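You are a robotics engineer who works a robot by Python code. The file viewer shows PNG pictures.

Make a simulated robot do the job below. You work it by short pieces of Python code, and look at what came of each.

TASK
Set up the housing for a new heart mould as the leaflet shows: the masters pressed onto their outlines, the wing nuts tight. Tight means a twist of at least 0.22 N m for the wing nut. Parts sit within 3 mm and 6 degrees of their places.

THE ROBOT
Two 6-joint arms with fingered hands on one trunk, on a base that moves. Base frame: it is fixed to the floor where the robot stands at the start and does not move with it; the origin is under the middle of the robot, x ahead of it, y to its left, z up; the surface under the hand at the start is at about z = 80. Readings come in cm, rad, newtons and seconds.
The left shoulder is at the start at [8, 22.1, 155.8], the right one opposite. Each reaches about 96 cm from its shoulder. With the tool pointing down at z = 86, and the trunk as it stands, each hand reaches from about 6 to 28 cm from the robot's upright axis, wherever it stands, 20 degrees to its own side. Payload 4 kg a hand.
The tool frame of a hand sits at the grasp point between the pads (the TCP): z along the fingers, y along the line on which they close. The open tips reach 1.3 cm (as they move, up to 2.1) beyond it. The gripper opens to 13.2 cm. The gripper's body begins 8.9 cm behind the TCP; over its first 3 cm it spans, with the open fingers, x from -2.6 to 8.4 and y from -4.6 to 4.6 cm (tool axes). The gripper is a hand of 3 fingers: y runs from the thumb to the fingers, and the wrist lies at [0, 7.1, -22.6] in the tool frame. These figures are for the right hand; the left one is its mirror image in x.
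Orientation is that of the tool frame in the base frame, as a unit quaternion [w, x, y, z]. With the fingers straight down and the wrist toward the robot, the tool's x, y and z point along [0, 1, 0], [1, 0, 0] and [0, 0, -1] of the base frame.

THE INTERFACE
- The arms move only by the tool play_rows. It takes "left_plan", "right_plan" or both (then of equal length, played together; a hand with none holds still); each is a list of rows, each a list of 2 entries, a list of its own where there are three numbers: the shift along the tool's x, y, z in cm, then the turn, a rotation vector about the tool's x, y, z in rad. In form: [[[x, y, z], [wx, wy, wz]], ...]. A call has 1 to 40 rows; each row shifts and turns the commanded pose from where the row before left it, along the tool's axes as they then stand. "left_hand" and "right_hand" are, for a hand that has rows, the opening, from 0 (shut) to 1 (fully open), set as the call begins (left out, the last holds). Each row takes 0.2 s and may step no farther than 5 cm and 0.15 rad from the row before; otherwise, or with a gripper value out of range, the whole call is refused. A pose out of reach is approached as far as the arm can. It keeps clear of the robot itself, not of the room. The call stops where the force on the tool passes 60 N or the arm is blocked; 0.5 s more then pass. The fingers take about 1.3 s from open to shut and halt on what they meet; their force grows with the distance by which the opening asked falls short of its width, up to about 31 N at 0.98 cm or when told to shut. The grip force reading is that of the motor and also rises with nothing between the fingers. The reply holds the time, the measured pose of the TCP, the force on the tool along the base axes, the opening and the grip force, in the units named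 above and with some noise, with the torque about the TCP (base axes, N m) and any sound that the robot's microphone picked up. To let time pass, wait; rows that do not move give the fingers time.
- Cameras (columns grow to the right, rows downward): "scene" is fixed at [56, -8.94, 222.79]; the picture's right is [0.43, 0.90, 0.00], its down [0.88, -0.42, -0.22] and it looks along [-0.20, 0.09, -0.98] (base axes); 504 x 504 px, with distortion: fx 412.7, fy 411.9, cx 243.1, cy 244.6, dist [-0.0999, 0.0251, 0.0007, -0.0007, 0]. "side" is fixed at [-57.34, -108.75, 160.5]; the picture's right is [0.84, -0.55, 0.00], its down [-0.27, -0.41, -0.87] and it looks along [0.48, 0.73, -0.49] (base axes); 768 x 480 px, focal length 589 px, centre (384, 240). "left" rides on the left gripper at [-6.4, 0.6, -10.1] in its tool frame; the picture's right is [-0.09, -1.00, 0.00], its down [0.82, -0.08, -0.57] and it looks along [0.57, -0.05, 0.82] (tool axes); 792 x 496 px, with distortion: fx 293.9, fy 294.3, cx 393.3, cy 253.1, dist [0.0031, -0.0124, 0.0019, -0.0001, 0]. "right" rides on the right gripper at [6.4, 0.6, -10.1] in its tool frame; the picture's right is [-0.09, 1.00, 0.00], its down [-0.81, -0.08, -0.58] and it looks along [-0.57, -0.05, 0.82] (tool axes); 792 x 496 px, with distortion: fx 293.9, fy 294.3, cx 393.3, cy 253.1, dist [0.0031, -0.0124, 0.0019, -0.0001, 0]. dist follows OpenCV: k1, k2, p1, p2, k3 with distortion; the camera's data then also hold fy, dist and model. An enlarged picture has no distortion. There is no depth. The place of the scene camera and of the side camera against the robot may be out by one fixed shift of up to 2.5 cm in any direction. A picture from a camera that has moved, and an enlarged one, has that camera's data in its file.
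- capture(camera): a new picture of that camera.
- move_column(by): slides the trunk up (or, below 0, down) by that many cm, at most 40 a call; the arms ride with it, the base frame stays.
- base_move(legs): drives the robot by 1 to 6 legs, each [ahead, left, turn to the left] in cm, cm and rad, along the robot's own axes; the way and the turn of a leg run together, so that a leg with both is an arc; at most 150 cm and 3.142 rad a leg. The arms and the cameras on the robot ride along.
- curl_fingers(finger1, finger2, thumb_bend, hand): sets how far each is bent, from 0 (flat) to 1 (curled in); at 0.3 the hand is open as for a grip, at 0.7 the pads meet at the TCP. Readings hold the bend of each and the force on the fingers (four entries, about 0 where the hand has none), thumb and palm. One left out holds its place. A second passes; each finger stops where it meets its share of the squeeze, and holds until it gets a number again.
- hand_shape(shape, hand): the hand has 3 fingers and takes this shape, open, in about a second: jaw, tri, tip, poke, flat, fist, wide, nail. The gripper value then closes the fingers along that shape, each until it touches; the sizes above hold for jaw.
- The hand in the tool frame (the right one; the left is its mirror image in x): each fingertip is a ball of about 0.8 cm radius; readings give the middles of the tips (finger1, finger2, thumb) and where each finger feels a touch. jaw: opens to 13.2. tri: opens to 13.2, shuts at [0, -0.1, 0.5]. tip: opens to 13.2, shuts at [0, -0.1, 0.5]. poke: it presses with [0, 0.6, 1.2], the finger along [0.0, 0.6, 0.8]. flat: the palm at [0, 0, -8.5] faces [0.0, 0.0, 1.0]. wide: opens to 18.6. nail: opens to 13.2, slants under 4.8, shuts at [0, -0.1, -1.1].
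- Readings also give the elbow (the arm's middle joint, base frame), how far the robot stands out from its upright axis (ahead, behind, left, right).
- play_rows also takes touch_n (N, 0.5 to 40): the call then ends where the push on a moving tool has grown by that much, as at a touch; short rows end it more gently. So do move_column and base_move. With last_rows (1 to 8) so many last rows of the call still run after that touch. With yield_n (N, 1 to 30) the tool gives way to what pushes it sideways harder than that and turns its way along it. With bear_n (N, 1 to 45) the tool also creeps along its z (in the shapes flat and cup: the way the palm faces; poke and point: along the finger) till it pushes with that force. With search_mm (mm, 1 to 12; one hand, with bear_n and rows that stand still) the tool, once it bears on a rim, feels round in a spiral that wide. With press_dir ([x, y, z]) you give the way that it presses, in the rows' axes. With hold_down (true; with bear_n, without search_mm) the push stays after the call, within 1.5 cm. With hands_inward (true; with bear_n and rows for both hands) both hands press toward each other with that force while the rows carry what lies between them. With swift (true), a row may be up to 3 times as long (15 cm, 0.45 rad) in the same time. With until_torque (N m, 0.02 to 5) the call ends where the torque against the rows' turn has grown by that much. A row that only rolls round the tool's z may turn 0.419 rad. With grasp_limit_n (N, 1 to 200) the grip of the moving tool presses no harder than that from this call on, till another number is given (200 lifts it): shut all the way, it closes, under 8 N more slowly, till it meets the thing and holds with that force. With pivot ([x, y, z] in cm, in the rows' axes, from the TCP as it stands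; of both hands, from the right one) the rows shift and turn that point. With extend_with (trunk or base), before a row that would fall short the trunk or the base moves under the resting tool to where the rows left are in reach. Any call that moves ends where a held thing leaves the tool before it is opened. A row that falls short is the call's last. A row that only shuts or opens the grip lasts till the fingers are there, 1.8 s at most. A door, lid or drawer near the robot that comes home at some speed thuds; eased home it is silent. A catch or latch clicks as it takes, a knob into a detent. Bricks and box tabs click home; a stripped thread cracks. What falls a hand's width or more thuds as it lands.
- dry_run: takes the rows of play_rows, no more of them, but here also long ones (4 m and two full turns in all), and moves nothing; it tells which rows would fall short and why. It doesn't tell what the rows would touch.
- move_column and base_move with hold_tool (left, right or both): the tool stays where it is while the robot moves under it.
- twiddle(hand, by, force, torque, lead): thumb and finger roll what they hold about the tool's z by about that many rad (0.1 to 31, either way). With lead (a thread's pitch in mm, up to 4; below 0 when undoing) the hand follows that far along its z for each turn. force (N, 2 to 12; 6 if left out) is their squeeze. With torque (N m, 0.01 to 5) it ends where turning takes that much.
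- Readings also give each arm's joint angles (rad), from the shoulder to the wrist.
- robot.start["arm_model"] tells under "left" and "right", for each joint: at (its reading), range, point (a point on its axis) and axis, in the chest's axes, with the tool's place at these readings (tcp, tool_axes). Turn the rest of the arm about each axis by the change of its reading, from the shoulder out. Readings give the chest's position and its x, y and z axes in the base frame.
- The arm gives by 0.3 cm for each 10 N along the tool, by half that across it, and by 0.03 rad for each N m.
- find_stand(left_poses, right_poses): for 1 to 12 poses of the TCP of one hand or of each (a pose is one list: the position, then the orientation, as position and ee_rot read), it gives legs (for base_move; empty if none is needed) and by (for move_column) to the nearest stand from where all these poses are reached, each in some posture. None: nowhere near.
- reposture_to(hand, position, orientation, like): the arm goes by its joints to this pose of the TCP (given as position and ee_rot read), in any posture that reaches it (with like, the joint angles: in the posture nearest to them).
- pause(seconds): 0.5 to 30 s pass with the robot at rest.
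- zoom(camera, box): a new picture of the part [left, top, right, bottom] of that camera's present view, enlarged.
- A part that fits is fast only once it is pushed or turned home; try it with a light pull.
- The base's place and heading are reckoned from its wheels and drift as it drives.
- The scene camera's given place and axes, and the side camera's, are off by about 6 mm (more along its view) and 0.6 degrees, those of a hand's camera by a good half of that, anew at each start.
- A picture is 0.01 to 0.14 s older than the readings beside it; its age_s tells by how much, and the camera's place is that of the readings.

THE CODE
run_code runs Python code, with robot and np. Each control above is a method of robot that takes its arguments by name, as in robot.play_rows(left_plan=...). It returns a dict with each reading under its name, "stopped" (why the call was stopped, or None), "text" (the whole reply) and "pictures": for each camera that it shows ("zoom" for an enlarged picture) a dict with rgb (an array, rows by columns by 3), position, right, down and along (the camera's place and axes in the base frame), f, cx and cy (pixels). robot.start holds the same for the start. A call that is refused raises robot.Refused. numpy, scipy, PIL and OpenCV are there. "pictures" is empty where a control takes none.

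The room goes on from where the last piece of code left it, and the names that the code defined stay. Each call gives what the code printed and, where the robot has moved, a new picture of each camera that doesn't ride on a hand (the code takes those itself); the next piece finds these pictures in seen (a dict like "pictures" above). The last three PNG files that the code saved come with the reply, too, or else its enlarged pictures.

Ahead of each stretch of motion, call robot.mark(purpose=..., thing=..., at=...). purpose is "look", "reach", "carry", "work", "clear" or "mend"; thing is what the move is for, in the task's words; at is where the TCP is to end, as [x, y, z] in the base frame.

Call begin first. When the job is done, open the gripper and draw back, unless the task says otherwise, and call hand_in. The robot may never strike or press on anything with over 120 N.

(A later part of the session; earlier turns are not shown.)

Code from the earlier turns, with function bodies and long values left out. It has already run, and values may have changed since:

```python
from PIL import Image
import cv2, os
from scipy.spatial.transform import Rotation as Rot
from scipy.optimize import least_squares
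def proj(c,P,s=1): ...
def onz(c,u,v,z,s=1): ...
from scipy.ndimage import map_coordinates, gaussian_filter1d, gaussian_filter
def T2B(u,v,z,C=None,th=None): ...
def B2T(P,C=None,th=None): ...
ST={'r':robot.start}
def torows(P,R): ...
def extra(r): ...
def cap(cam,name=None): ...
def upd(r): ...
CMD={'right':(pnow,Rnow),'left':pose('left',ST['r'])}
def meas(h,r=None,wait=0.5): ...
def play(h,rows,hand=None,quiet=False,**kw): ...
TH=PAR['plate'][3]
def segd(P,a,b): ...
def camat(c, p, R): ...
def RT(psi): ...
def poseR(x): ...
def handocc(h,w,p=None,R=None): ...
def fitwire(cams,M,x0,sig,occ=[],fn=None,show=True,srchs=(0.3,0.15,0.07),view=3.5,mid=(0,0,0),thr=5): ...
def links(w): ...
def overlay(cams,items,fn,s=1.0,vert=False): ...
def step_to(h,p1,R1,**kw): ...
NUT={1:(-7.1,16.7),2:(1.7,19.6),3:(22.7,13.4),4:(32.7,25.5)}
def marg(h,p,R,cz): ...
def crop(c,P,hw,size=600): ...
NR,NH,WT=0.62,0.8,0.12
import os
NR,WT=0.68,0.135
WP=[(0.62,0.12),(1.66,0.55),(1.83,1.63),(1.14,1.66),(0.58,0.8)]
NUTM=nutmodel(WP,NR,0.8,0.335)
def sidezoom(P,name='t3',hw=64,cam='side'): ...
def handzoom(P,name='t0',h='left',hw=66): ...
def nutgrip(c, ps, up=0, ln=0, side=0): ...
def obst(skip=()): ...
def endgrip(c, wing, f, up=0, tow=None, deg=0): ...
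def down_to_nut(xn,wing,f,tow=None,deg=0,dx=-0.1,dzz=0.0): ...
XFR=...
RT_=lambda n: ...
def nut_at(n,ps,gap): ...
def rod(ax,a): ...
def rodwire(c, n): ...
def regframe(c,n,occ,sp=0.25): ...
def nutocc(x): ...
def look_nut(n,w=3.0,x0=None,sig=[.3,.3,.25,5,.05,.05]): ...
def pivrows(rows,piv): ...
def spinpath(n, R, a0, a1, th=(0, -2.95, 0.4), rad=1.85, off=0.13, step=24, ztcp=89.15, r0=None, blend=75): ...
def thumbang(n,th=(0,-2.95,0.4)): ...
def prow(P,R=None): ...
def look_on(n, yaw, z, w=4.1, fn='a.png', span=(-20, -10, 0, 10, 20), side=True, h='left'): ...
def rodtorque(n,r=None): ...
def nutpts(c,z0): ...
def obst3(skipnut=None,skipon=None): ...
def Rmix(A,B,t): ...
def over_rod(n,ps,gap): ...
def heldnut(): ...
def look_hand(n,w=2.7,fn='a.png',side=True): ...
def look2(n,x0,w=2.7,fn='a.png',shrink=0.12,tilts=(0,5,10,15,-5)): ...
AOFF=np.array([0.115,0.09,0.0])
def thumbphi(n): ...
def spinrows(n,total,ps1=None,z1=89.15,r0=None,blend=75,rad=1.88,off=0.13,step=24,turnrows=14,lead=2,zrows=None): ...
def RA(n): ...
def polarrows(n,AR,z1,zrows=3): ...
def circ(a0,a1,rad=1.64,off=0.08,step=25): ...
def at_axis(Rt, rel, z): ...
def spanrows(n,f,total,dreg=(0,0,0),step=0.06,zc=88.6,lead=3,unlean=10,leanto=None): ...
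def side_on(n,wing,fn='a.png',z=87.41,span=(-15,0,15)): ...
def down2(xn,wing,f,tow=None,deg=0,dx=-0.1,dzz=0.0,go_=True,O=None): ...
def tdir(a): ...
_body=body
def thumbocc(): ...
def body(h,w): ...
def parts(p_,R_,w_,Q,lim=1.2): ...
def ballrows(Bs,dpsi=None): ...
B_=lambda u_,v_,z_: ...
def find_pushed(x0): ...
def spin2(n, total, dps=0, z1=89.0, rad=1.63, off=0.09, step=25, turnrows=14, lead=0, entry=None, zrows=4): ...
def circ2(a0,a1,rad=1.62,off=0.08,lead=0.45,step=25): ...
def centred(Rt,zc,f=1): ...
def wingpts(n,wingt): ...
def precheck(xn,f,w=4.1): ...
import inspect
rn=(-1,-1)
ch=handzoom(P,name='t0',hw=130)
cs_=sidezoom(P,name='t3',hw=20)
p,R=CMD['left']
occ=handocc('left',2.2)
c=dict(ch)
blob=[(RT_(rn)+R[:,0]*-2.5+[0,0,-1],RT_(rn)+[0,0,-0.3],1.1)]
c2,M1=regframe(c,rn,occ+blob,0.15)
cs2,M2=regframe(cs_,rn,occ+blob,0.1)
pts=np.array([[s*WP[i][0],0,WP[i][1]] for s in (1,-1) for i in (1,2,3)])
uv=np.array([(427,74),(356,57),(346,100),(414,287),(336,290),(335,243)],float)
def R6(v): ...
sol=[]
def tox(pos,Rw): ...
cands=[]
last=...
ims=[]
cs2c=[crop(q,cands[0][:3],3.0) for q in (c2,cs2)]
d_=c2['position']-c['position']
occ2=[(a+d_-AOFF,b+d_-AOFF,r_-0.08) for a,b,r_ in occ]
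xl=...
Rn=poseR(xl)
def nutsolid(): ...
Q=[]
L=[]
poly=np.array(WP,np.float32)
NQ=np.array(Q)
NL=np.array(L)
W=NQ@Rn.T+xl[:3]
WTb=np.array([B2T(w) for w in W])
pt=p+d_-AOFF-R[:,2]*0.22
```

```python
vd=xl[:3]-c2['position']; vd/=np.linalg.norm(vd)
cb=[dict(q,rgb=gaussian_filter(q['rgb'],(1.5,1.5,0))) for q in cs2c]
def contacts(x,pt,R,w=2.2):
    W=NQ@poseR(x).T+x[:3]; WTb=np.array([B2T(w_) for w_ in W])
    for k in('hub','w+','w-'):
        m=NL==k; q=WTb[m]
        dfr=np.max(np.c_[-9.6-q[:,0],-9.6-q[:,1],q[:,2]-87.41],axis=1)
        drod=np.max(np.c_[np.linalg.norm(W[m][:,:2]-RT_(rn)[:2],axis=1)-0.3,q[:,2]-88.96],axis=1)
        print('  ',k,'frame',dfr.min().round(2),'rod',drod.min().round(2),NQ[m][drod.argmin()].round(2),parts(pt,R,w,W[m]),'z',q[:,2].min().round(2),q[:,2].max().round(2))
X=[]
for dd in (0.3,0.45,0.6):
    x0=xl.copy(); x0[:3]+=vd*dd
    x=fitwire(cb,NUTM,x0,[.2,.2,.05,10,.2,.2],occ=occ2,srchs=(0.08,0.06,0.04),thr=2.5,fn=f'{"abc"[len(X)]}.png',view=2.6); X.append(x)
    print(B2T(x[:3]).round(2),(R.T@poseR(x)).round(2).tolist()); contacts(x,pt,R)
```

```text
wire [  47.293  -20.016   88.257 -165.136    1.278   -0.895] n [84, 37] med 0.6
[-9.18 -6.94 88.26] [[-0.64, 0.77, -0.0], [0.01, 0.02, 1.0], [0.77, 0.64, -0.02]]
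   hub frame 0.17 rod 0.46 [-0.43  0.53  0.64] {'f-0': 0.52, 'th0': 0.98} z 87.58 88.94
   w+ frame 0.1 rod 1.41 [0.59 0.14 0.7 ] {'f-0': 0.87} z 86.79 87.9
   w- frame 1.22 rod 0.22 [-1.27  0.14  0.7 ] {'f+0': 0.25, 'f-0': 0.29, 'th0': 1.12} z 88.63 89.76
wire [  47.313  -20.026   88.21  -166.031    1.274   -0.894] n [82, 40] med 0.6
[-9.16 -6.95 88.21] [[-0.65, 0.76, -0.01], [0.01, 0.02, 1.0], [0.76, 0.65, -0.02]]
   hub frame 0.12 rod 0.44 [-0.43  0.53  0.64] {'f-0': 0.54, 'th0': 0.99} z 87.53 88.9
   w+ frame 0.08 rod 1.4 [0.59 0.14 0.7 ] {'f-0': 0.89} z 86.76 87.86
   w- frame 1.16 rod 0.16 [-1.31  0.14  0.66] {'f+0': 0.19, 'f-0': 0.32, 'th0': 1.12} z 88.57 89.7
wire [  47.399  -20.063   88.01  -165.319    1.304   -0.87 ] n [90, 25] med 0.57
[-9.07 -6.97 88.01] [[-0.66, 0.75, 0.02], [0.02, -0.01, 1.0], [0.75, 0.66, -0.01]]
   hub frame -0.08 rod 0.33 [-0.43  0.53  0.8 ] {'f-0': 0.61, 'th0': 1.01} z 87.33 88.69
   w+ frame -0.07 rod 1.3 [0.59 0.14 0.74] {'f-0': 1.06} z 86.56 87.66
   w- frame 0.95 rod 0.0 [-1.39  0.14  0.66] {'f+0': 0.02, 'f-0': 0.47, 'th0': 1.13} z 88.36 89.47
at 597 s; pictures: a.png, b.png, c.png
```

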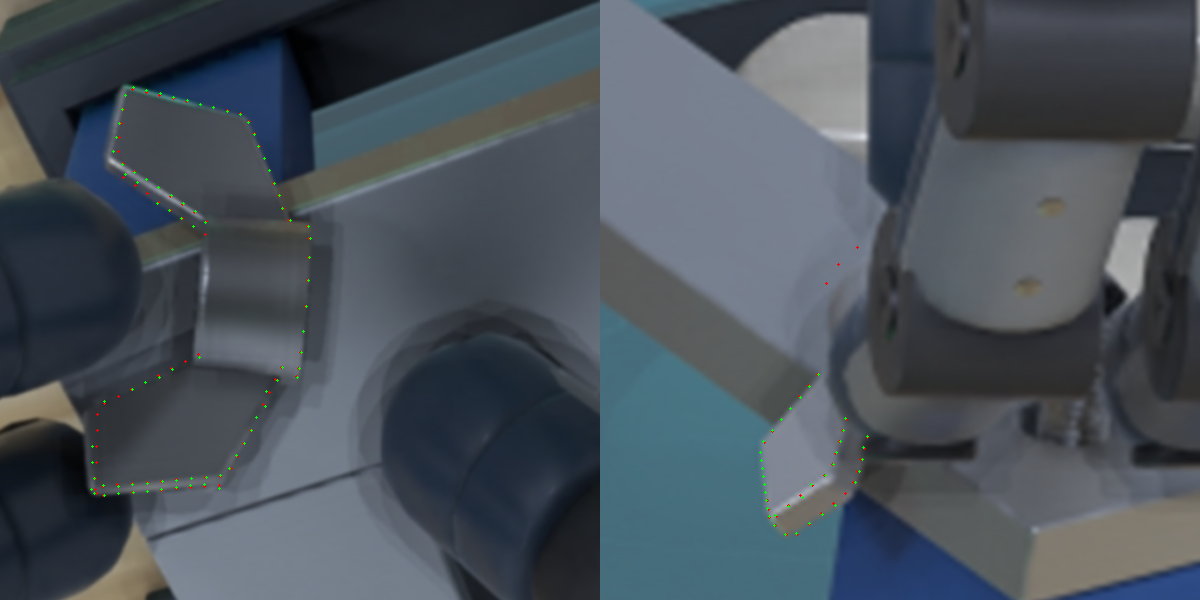

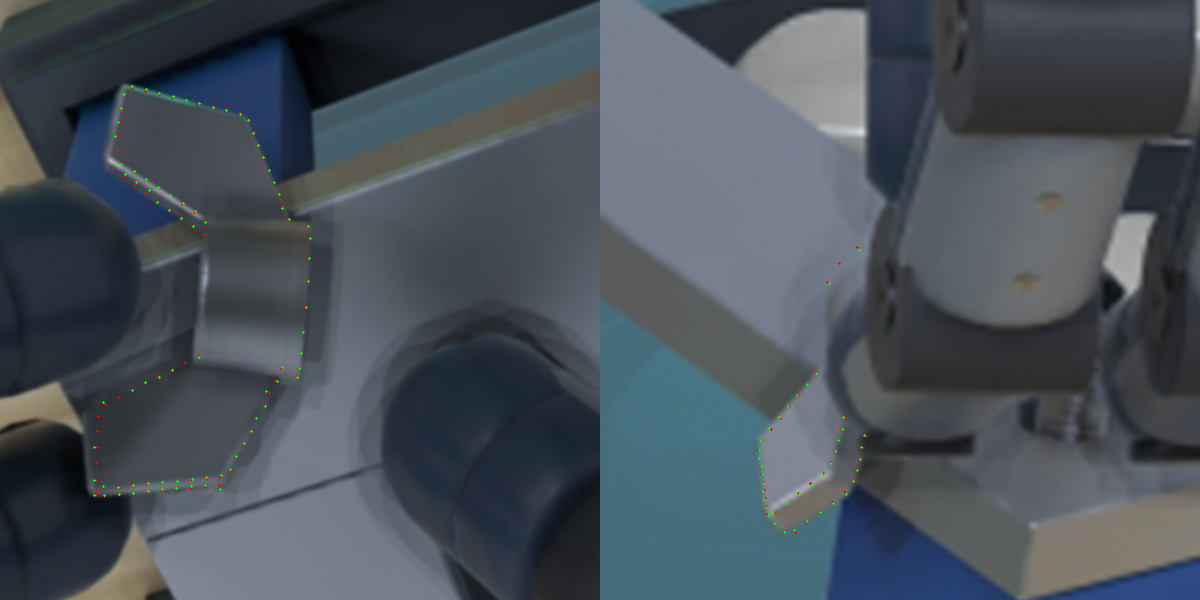

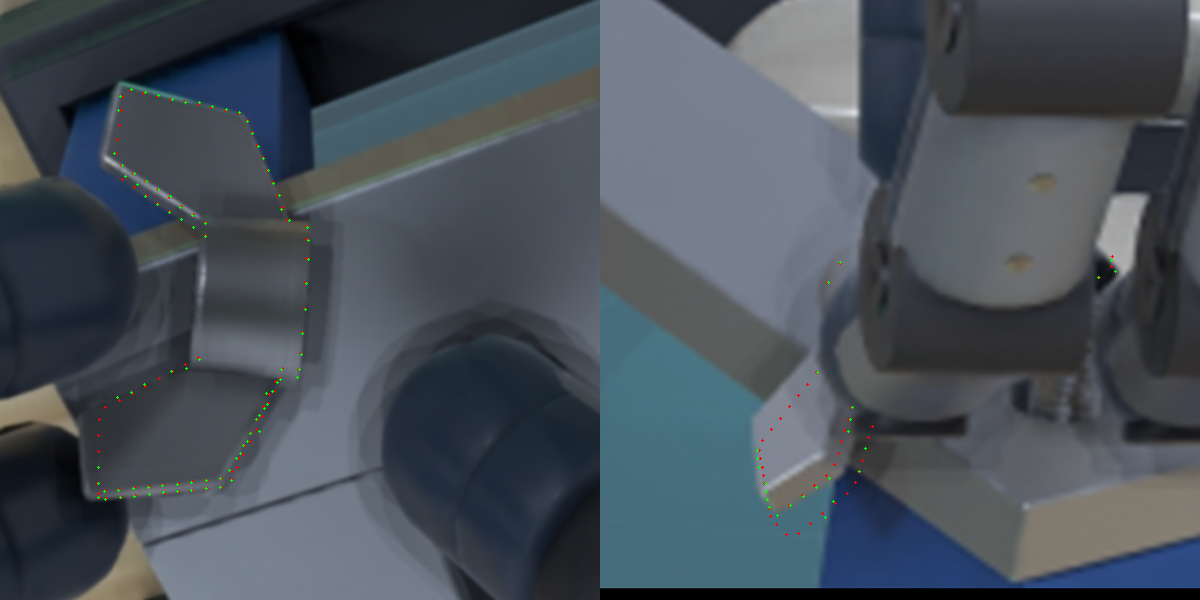

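```python
r=robot.capture(camera='scene'); print(r['text'][:3000])
Image.fromarray(cv2.resize(r['pictures']['scene']['rgb'],None,fx=2,fy=2,interpolation=cv2.INTER_CUBIC)).save('a.png')
r2=robot.capture(camera='left'); Image.fromarray(r2['pictures']['left']['rgb']).save('b.png')
r3=robot.capture(camera='side'); Image.fromarray(r3['pictures']['side']['rgb']).save('c.png')
```

```text
taken
at 597 s; pictures: a.png, b.png, c.png
```

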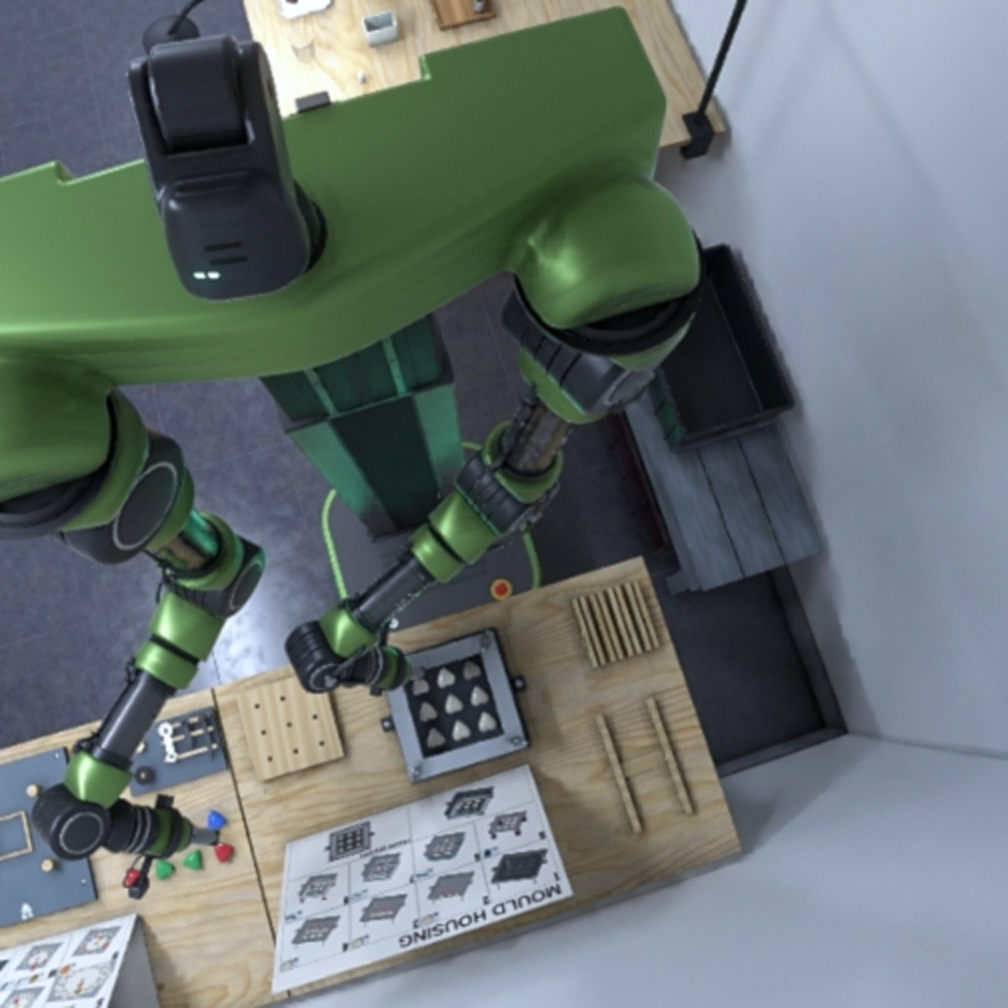

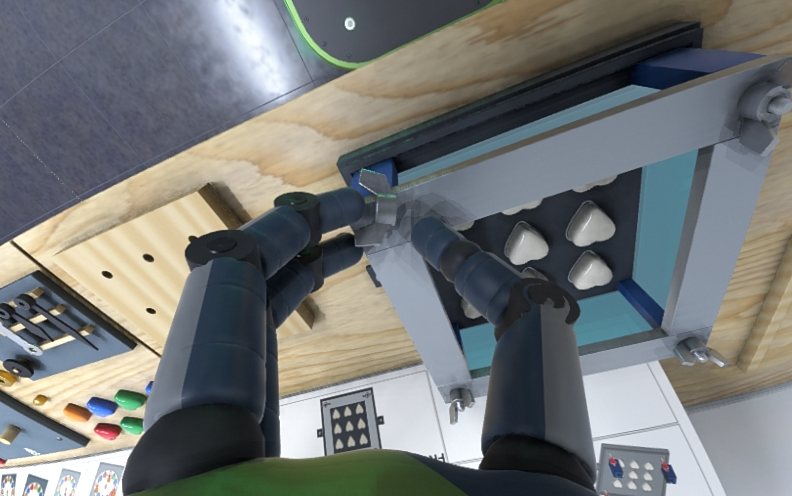

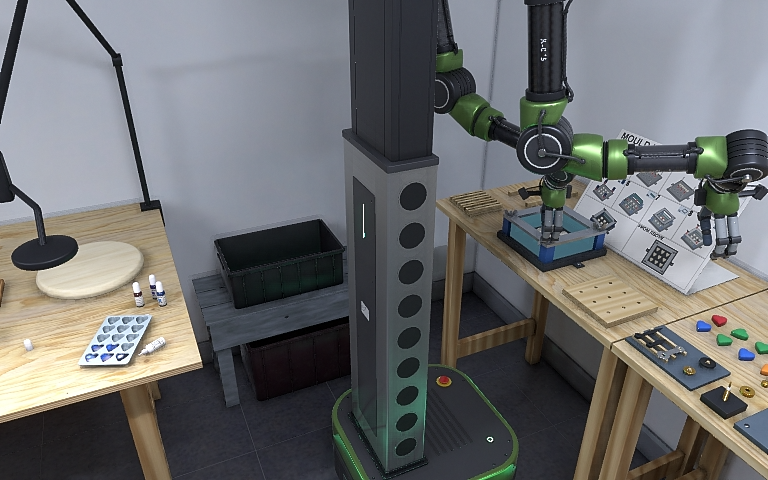

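```python
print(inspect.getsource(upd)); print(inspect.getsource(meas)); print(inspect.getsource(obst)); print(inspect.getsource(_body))
print({k:v for k,v in r2.items() if k not in('pictures','text')})
print(ST.keys())
cl=camat(dict(cap('left'),cam='left'),p-R[:,2]*0.22,R)
for uv_ in [(100,200),(300,95),(500,8),(210,184),(320,312),(53,256),(280,398),(420,366)]:
    print(uv_,B2T(onz(cl,uv_,80)).round(1))
```

```text
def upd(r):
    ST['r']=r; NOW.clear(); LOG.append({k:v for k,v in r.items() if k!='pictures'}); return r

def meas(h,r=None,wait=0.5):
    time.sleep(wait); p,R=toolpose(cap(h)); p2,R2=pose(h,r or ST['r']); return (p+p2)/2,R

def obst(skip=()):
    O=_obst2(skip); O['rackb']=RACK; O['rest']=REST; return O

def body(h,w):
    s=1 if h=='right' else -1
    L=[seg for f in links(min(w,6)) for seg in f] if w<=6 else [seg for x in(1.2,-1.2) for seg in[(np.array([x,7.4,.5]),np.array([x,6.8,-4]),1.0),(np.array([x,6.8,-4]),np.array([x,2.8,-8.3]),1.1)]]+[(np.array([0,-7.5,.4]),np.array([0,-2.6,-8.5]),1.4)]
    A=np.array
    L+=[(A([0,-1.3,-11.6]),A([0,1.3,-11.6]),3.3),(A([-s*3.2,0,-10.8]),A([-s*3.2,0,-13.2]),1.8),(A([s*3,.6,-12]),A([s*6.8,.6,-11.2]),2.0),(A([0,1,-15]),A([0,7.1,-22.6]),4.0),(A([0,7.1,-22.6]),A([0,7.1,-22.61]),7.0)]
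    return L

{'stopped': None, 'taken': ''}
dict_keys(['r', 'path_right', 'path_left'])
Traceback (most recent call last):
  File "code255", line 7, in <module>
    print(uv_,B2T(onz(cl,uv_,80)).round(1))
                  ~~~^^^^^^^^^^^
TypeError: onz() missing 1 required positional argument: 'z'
at 597 s; pictures: none, as the robot has not moved
```

```python
for uv_ in [(100,200),(300,95),(500,8),(210,184),(320,312),(53,256),(280,398),(420,366)]:
    print(uv_,B2T(onz(cl,*uv_,80)).round(1))
print(ST['r']['text'])
O=obst3(); 
for k,v in O.items():
    q=np.array([B2T(a) for a in v]); print(k,len(v),q.min(0).round(1),q.max(0).round(1))
print(NUT)
```

```text
(100, 200) [-13.8 -28.4  80. ]
(300, 95) [-14.4 -10.9  80. ]
(500, 8) [-14.3   1.2  80. ]
(210, 184) [-11.8 -19.9  80. ]
(320, 312) [  2.6 -18.9  80. ]
(53, 256) [-11.5 -36.7  80. ]
(280, 398) [ 14.5 -31.2  80. ]
(420, 366) [ 14.6 -12.5  80. ]
t: 596.6
left_position: [48.01, -20.71, 89.36]
left_ee_rot: [-0.003, 0.954, -0.299, 0.002]
left_contact_force: [-0.4, -0.7, -0.4]
left_wrist_torque: [-0.04, -0.02, -0.02]
left_width: 2.21
left_finger_force: 0.1
left_shape: jaw
left_bend: [0.64, 0.64, 0.63]
left_finger forces: [0.0, 0.0, 0.0, 0.1, 0.0, 0.0]
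left_fingertips: [[-1.11, 1.83, 0.47], [1.2, 1.79, 0.56], [-0.03, -2.02, 0.44]]
left_joint angles: [-1.169, 0.134, 0.0, 1.258, -0.541, -1.85, -0.895]
left_elbow: [35.05, 5.41, 121.56]
right_position: [57.04, -56.1, 99.87]
right_ee_rot: [0.029, 0.953, -0.291, 0.079]
right_contact_force: [-0.3, -0.1, 0.3]
right_wrist_torque: [0.0, -0.04, -0.01]
right_width: 3.68
right_finger_force: 0.1
right_shape: tip
right_bend: [0.59, 0.59, 0.59]
right_finger forces: [0.0, 0.0, 0.0, 0.0, 0.0, 0.1]
right_fingertips: [[1.27, 2.64, 0.53], [-1.17, 2.64, 0.52], [-0.01, -2.64, 0.39]]
right_joint angles: [0.766, -0.012, 0.0, 1.738, 0.716, -1.761, 1.323]
right_elbow: [28.53, -32.14, 120.77]
left joints allow a turn about the tool's z of: [1.92, -0.524]
trunk travel left (down, up): [-83.6, 0.4]
robot x, y, heading: [22.07, -6.74, -0.141]
stands out: [48.0, 29.0, 31.3, 55.1]
chest position: [22.09, -6.92, 158.35]
chest axes: [[0.99, -0.1412, -0.0013], [0.1412, 0.99, 0.0012], [0.0011, -0.0014, 1.0]]
stopped in row 11 (left hand): the held thing left the tool; the commanded pose is now the measured one
rods 672 [-8.5 -8.5 81.6] [ 8.5  8.5 89. ]
hearts 2160 [-6.2 -5.9 81.6] [ 5.8  5.9 82.8]
leaf 1373 [ 13.8 -32.   80. ] [ 29.4   9.8 106.5]
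wall 3150 [ 38.8 -10.   80. ] [ 38.8  59.  124. ]
frame 272 [-9.5 -9.5 87.4] [ 9.5  9.5 87.4]
post1 137 [ 6.9 -9.5 81.6] [ 9.5 -6.9 86.6]
post2 137 [ 6.9  6.9 81.6] [ 9.5  9.5 86.6]
post4 137 [-9.5 -9.5 81.6] [-6.9 -6.9 86.6]
post3 137 [-9.5  6.9 81.6] [-6.9  9.5 86.6]
walls 1600 [-8.4 -8.4 82. ] [ 8.4  8.4 86.6]
rackb 976 [-10.7  24.2  80.2] [ 1.1 36.4 82.4]
rest 582 [ 8.8 22.5 80.2] [29.2 33.1 81.4]
on 78 [-10.  -10.   88.4] [10.  10.  89.1]
{1: (-7.1, 16.7), 2: array([ 0.284, 20.772]), 3: (np.float64(20.3820402893245), np.float64(16.028927548293975)), 4: (33.2, 26.15)}
at 597 s; pictures: none, as the robot has not moved
```

```python
# constrained refit: hub lying on the frame
x0=X[1].copy(); x0[:3]+=vd*((x0[2]-88.12)/-vd[2])
xl=fitwire(cb,NUTM,x0,[.2,.2,.01,10,.2,.2],occ=occ2,srchs=(0.06,0.04),thr=2.5,show=False); print(B2T(xl[:3]).round(2),(R.T@poseR(xl)).round(2).tolist()); contacts(xl,pt,R)
a_=poseR(xl)[:,2]*[1,1,0]; a_/=np.linalg.norm(a_); l_=np.cross(a_,[0,0,-1.]); print(a_,l_,R[:,0]); aang=np.degrees(np.arctan2(a_[1],a_[0]))-TH; print('axis dir table',aang)
W=NQ@poseR(xl).T+xl[:3]
def fl(y,x): # finger distal capsule in tool
    w=(y-0.72)*2; k=w-1.7; return np.array([x,y,0.48]),np.array([x,3.1+0.58*k,-0.87])
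def tl(y):
    w=(-y-0.83)*2; k=w-1.7; return np.array([0,y,0.42]),np.array([0,-3.0-0.5*k,-1.2])
for lt,lf in [(0,-0.25),(0,-0.35),(0,-0.45),(-0.1,-0.35),(-0.1,-0.45),(-0.2,-0.45),(0.1,-0.35)]:
    T_=xl[:3]+l_*lt+a_*-0.8; F_=xl[:3]+l_*lf+a_*1.58; T_[2]=87.41+1.17; d=(F_-T_)[:2]; D=np.linalg.norm(d)
    ang=np.degrees(np.arctan2(d[1],d[0]))-TH+np.degrees(np.arcsin(1.14/D)); Rg=RT(ang); dy=np.sqrt(D*D-1.14**2); yt=-(dy/2+0.055); pg=T_-Rg@[0,yt,0.42]
    out=[]
    for e in (0.8,0.5,0.25,0):
        Qt=(W-pg)@Rg; A,B=fl(yt+dy+e,-1.14); g=segd(Qt,A,B)-0.8; out.append((g[NL=='w-'].min().round(2),g[NL=='w+'].min().round(2)))
    print(lt,lf,'psi',round(ang,1),'yt',round(yt,2),[tuple(map(float,o)) for o in out],'rod in tool',(Rg.T@(RT_(rn)-pg)).round(2),'shift',(R.T@(pg-pt)).round(2))
```

```text
[-9.12 -6.97 88.12] [[-0.67, 0.75, -0.02], [0.02, 0.05, 1.0], [0.75, 0.66, -0.04]]
   hub frame 0.03 rod 0.4 [-0.43  0.53  0.64] {'f-0': 0.57, 'th0': 1.0} z 87.44 88.83
   w+ frame 0.03 rod 1.37 [0.59 0.14 0.66] {'f-0': 0.93} z 86.73 87.8
   w- frame 1.08 rod 0.1 [-1.35  0.14  0.58] {'f+0': 0.13, 'f-0': 0.35, 'th0': 1.12} z 88.49 89.63
[-0.59  -0.808  0.   ] [ 0.808 -0.59   0.   ] [ 0.821 -0.57  -0.002]
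axis dir table -117.29757517161245
0 -0.25 psi -94.8 yt -1.11 [(0.3, 0.75), (0.18, 0.54), (0.1, 0.38), (0.04, 0.23)] rod in tool [0.72 0.77 0.04] shift [-0.35 -0.02  0.6 ]
0 -0.35 psi -97.4 yt -1.11 [(0.38, 0.68), (0.27, 0.49), (0.2, 0.34), (0.15, 0.19)] rod in tool [0.8  0.73 0.04] shift [-0.4  0.   0.6]
0 -0.45 psi -99.9 yt -1.12 [(0.48, 0.63), (0.37, 0.45), (0.3, 0.3), (0.24, 0.17)] rod in tool [0.88 0.68 0.04] shift [-0.44  0.03  0.6 ]
-0.1 -0.35 psi -94.8 yt -1.11 [(0.35, 0.69), (0.24, 0.49), (0.17, 0.34), (0.13, 0.19)] rod in tool [0.81 0.81 0.04] shift [-0.45 -0.02  0.6 ]
-0.1 -0.45 psi -97.4 yt -1.11 [(0.45, 0.64), (0.34, 0.45), (0.28, 0.3), (0.23, 0.17)] rod in tool [0.89 0.76 0.04] shift [-0.5 -0.   0.6]
-0.2 -0.45 psi -94.8 yt -1.11 [(0.41, 0.65), (0.31, 0.45), (0.25, 0.3), (0.21, 0.17)] rod in tool [0.9  0.85 0.04] shift [-0.55 -0.03  0.6 ]
0.1 -0.35 psi -99.9 yt -1.12 [(0.41, 0.67), (0.3, 0.48), (0.22, 0.33), (0.16, 0.19)] rod in tool [0.79 0.65 0.04] shift [-0.34  0.03  0.6 ]
at 597 s; pictures: none, as the robot has not moved
```

```python
lt,lf=-0.05,-0.37
T_=xl[:3]+l_*lt+a_*-0.8; F_=xl[:3]+l_*lf+a_*1.58; T_[2]=87.41+1.17; d=(F_-T_)[:2]; D=np.linalg.norm(d)
ang=np.degrees(np.arctan2(d[1],d[0]))-TH+np.degrees(np.arcsin(1.14/D)); Rg=RT(ang); dy=np.sqrt(D*D-1.14**2); yt=-(dy/2+0.055); pgp=T_-Rg@[0,yt,0.42]
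p,R=CMD['left']; OFFP=pt-p; pg=pgp-OFFP+[0,0,0.17]; print(ang,OFFP,pg)
ts=[0,0.3,0.65,0.9,1]; P=np.array([p+(pg-p)*[t,t,t*t] for t in ts]); Rs=Rot.from_matrix([Rmix(R,Rg,t) for t in ts])
for Pi,Ri in zip(P,Rs.as_matrix()):
    Qt=(W-Pi-OFFP)@Ri; rodq=np.array([Ri.T@(RT_(rn)-[0,0,z]-Pi-OFFP) for z in (0,.5,1)])
    print([round(float((segd(Qt,*s)-0.8).min()),2) for s in (fl(1.83,-1.14),fl(3.3,1.2),tl(-2.02))],[round(float((segd(rodq,*s)-1.1).min()),2) for s in (fl(1.83,-1.14),fl(3.3,1.2),tl(-2.02))])
rows=torows(P,Rs); print(robot.dry_run(left_plan=rows)['text'][:300])
robot.mark(purpose='mend',thing='wing nut lying on the top frame',at=pg.round(1).tolist())
r=upd(robot.curl_fingers(finger2=0.55,hand='left')); print(r['left_fingertips'],r['left_finger forces'])
ch=handzoom(xl[:3]+a_*0.6,name='t0',hw=130); Image.fromarray(ch['rgb']).save('a.png')
```

```text
-96.61417276064283 [-0.096 -0.047  0.341] [ 47.582 -20.405  88.829]
[0.28, 1.3, 1.07] [1.13, 1.83, 1.44]
[0.28, 1.25, 1.0] [1.15, 1.74, 1.53]
[0.29, 1.21, 0.91] [1.15, 1.61, 1.65]
[0.31, 1.21, 0.85] [1.15, 1.52, 1.76]
[0.33, 1.22, 0.83] [1.15, 1.48, 1.81]
every row is in reach
left fingertips at the last pose, as now bent (base frame): [[46.0, -21.8, 88.3], [48.3, -22.4, 88.3], [48.1, -18.5, 88.4]]
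[[-1.11, 1.83, 0.47], [1.17, 3.18, 0.54], [-0.03, -2.02, 0.44]] [0.0, 0.0, 0.0, 0.0, 0.0, 0.0]
at 598 s; pictures: scene, side, a.png
```

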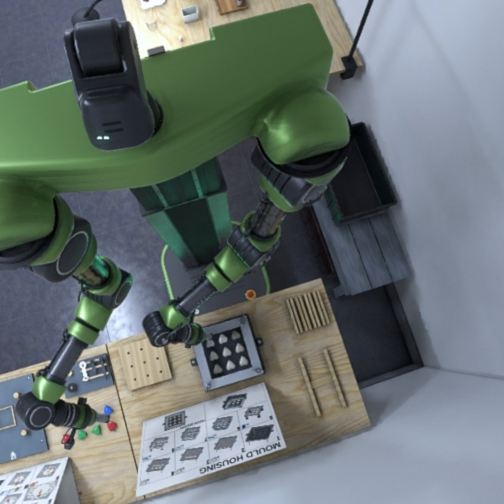

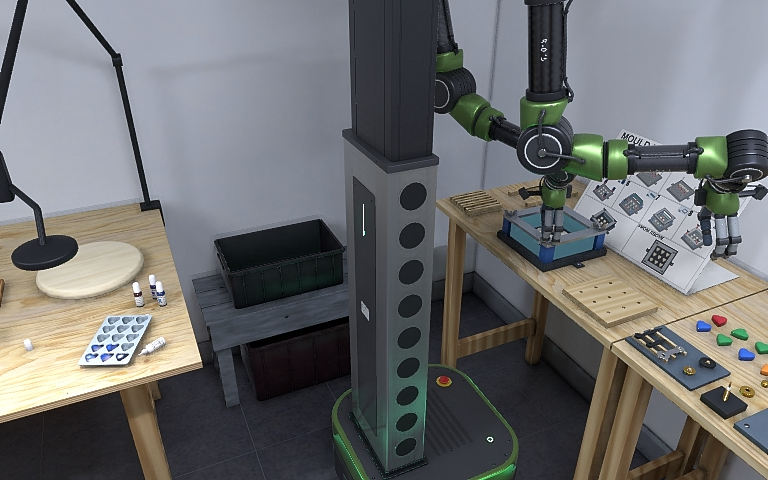

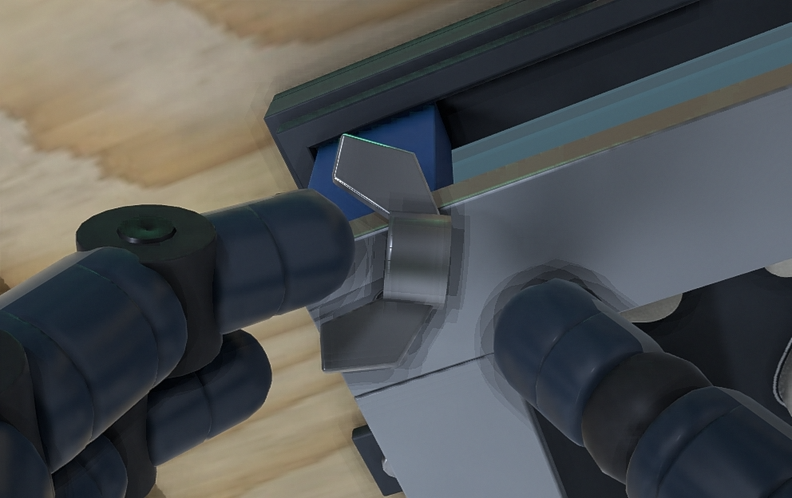

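```python
r=play('left',rows,touch_n=2.0); print(r['left_fingertips'],r['left_finger forces'],r.get('left_touch'))
def look_lying(x0,fn='a.png',zsig=0.01):
    p,R=CMD['left']; tips=ST['r']['left_fingertips']; L=links(tips[0][1]*2-1.44); L2=links(tips[1][1]*2-1.44); L3=links(-tips[2][1]*2-1.66)
    occ=[(p+R@a,p+R@b,r_+0.02) for f in (L[1],L2[0],L3[2]) for a,b,r_ in f]
    c=handzoom(x0[:3]+poseR(x0)[:,2]*0.5,hw=130); c['position']=np.array(c['position'])-AOFF-0.1*R[:,0]
    c2,M1=regframe(c,rn,occ+nutocc(x0),0.15); d=c2['position']-c['position']; pt=p+d-AOFF-R[:,2]*0.22
    occ2=[(a+pt-p,b+pt-p,r_-0.06) for a,b,r_ in occ]; q=crop(c2,x0[:3]+poseR(x0)[:,2]*0.5,3.2); q['rgb']=gaussian_filter(q['rgb'],(1.5,1.5,0))
    x=fitwire([q],NUTM,x0,[.2,.2,zsig,10,.2,.2],occ=occ2,srchs=(0.12,0.06,0.04),thr=2.5,show=False); Rn=poseR(x)
    print('reg',d.round(2),'nut',B2T(x[:3]).round(2),'origin in tool',(R.T@(x[:3]-pt)).round(2),'axes',(R.T@Rn).round(2).tolist())
    a=Rn[:,2]; l=np.cross(a,[0,0,-1.]); l/=np.linalg.norm(l); u=np.cross(l,a); u*=np.sign(u[2])
    for nm,tp,z in (('finger',tips[0],1.58),('thumb',tips[2],-0.8)):
        C=pt+R@tp-x[:3]; e=(z-C@a)/(R[:,1]@a); C=C+R[:,1]*e; print(nm,'travel',round(abs(e),2),'lateral',round(C@l,2),'up',round(C@u,2))
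    q=crop(c2,x0[:3]+poseR(x0)[:,2]*0.5,3.4,900); overlay([q],[(NUTM,x),(M1,XFR)],fn); im=np.array(Image.open(fn))
    for tp in tips:
        C=pt+R@tp; uv=proj(q,C)[0]; cv2.circle(im,(int(uv[0]),int(uv[1])),int(0.78*q['f']/np.linalg.norm(C-q['position'])),(0,255,0),1)
    Image.fromarray(im).save(fn); return x,pt
xl2,pt2=look_lying(xl)
cs_=sidezoom(xl[:3],name='t3',hw=20); Image.fromarray(cs_['rgb']).save('b.png')
```

```text
t=598.9 left p=[ 47.51 -20.47  88.86] psi=-105.3 zax=[ 0.002 -0.   ] F=[0.3, 0.4, -0.4] T=[-0.01, 0.03, -0.01] w=2.43 g=0.1 cz=158.35
[[-1.11, 1.83, 0.47], [1.17, 3.18, 0.54], [-0.03, -2.02, 0.44]] [0.0, 0.1, 0.0, 0.0, 0.0, 0.0] None
reg [-0.05 -0.05  0.03] nut [-9.12 -6.97 88.12] origin in tool [-0.19 -0.46  0.95] axes [[-0.64, 0.7, -0.32], [-0.23, 0.22, 0.95], [0.74, 0.68, 0.02]]
finger travel 0.92 lateral -0.43 up 0.52
thumb travel 0.78 lateral -0.09 up 0.5
at 599 s; pictures: scene, side, a.png, b.png
```

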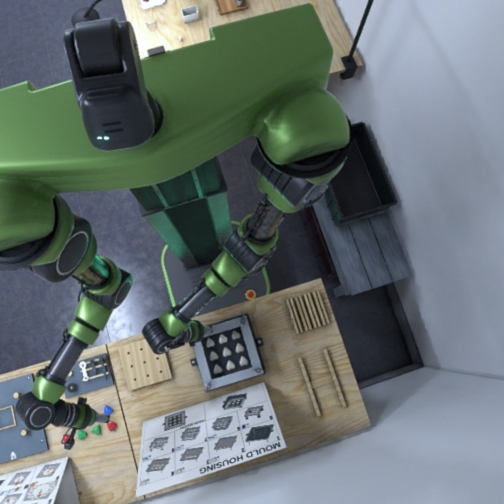

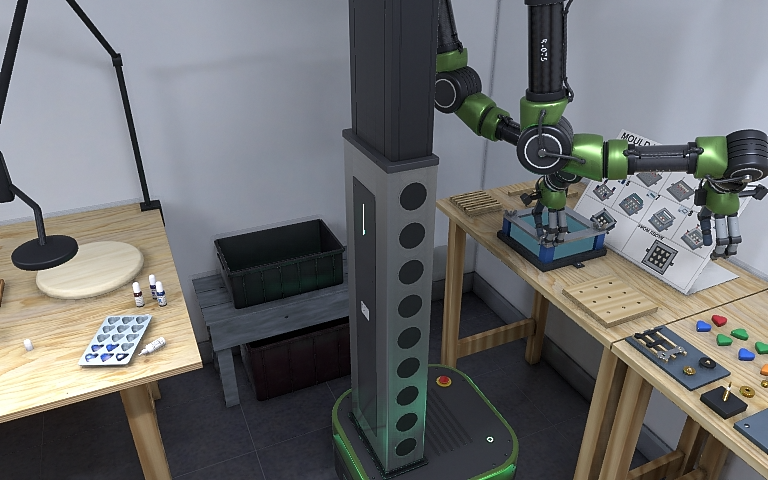

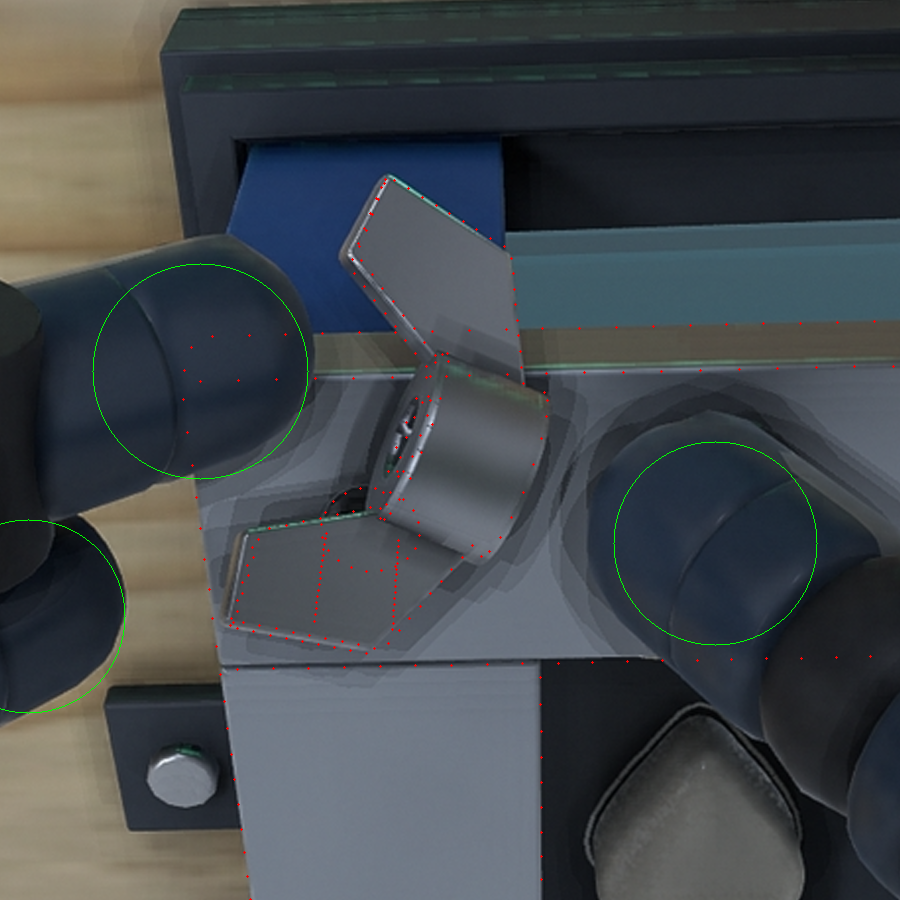

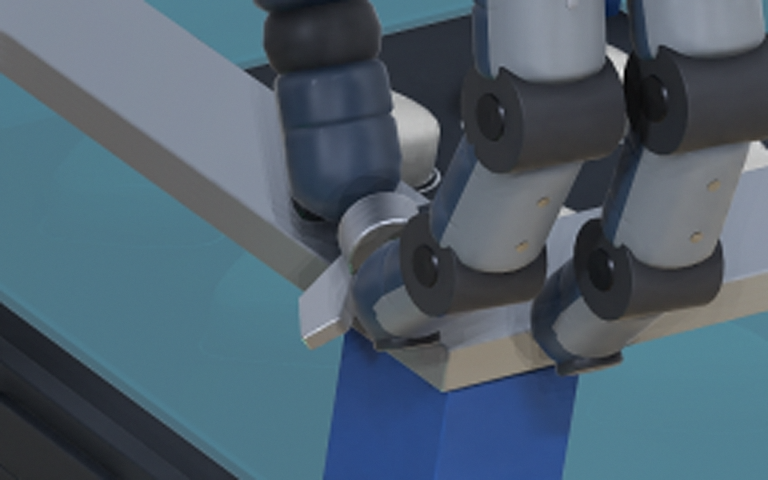

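```python
p,R=CMD['left']; piv=p+R@[0,-1.1,0.42]
Q=Rot.from_rotvec(R[:,0]*np.radians(2.0)).as_matrix(); 
if (Q@R)[:,1][2]>0: Q=Q.T
R1=Q@R; p1=piv+Q@(p-piv)+l_*0.12-R[:,1]*0.10+[0,0,-0.04]; print((R1[:,1]).round(3),(p1-p).round(2))
r=step_to('left',p1,R1,touch_n=2.0)
r=upd(robot.curl_fingers(finger1=0.67,thumb_bend=0.668,hand='left')); print(r['left_fingertips'],r['left_finger forces'],r['left_bend'],r['left_contact_force'])
xl3,pt3=look_lying(xl2)
cs_=sidezoom(xl[:3],name='t3',hw=16); Image.fromarray(cs_['rgb']).save('b.png')
```

```text
[-0.266 -0.963 -0.035] [ 0.12  0.01 -0.08]
t=600.2 left p=[ 47.81 -20.59  88.76] psi=-105.2 zax=[0.01  0.027] F=[0.0, 0.6, -0.7] T=[0.01, 0.03, 0.02] w=2.44 g=0.1 cz=158.35
[[-1.2, 1.28, 0.49], [1.17, 3.18, 0.54], [0.06, -1.58, 0.42]] [0.0, 0.0, 0.0, 0.0, 0.0, 0.0] [0.67, 0.55, 0.65] [-1.3, 0.6, 2.5]
reg [-0.02 -0.08  0.03] nut [-9.11 -6.96 88.13] origin in tool [-0.33 -0.43  0.89] axes [[-0.64, 0.71, -0.31], [-0.21, 0.22, 0.95], [0.74, 0.67, 0.0]]
finger travel 0.32 lateral -0.4 up 0.41
thumb travel 0.44 lateral 0.16 up 0.46
at 601 s; pictures: scene, side, a.png, b.png
```

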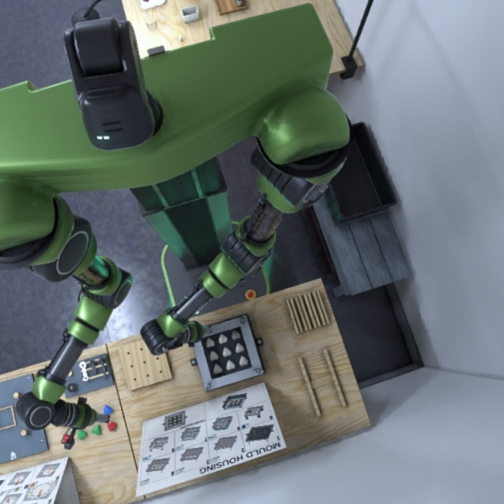

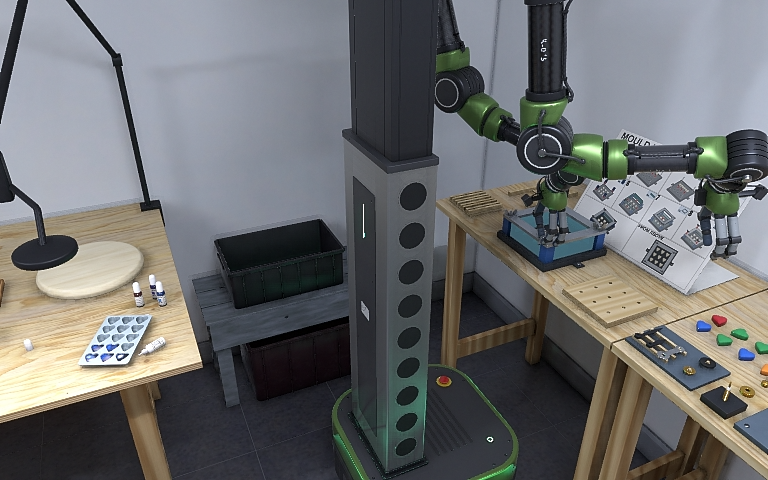

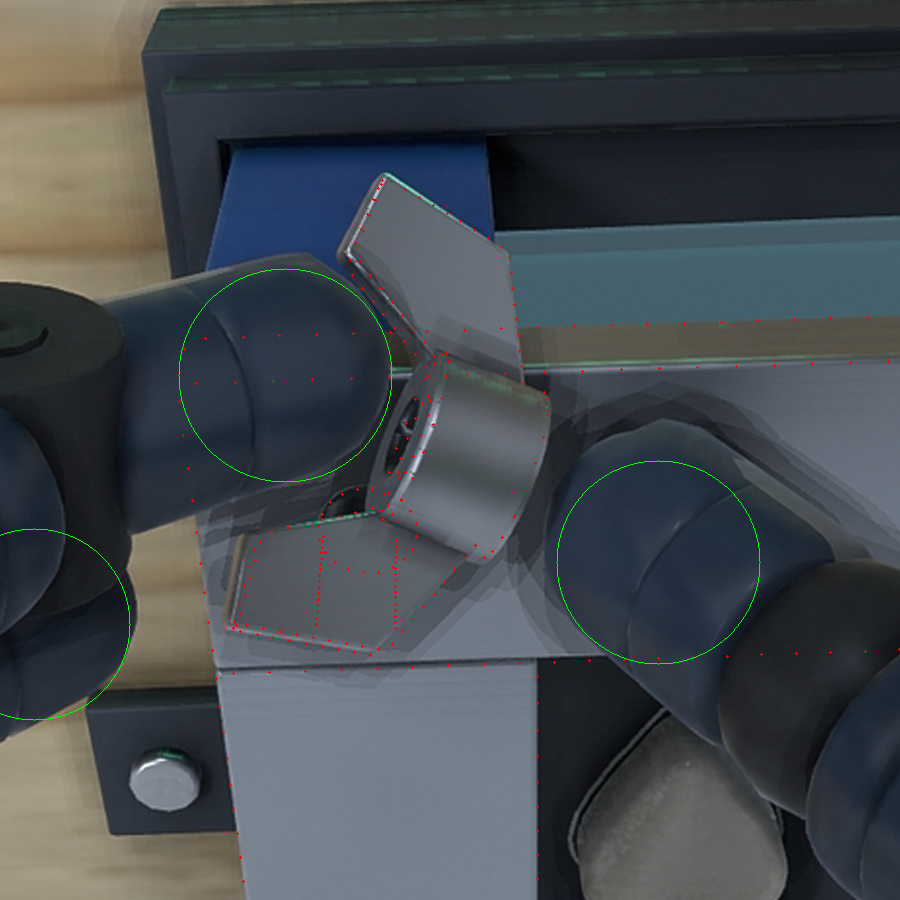

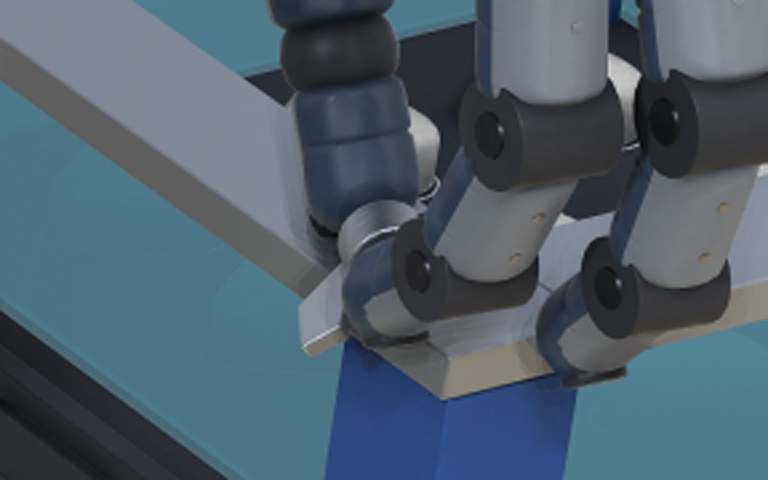

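```python
p,R=CMD['left']; r=step_to('left',p+[0,0,0.06],R,grasp_limit_n=10); print(r['left_fingertips'],r['left_bend'])
r=upd(robot.curl_fingers(finger1=0.71,thumb_bend=0.705,hand='left')); print(r['left_fingertips'],r['left_finger forces'],r['left_bend'],r['left_contact_force'],r.get('left_touch'),extra(r))
xl4,pt4=look_lying(xl3,zsig=0.1)
cs_=sidezoom(xl[:3],name='t3',hw=16); Image.fromarray(cs_['rgb']).save('b.png')
```

```text
t=601.4 left p=[ 47.67 -20.36  88.85] psi=-105.2 zax=[0.012 0.029] F=[-0.3, 0.1, 0.7] T=[0.02, 0.02, -0.02] w=1.6 g=0.0 cz=158.35
[[-1.2, 1.28, 0.49], [1.17, 3.18, 0.54], [0.06, -1.58, 0.42]] [0.67, 0.55, 0.65]
[[-1.16, 0.72, 0.49], [1.17, 3.18, 0.54], [-0.03, -1.0, 0.33]] [0.4, 0.0, 0.0, 0.1, 0.5, 0.1] [0.7, 0.55, 0.69] [-1.1, 0.5, 0.7] [[-1.14, 0.61, 0.93], None, [-0.41, -0.87, 1.11]] []
reg [-0.02 -0.    0.08] nut [-9.11 -6.97 88.12] origin in tool [-0.31 -0.34  1.  ] axes [[-0.6, 0.69, -0.39], [-0.2, 0.35, 0.92], [0.77, 0.63, -0.07]]
finger travel 0.27 lateral -0.25 up 0.41
thumb travel 0.14 lateral -0.05 up 0.73
at 603 s; pictures: scene, side, a.png, b.png
```

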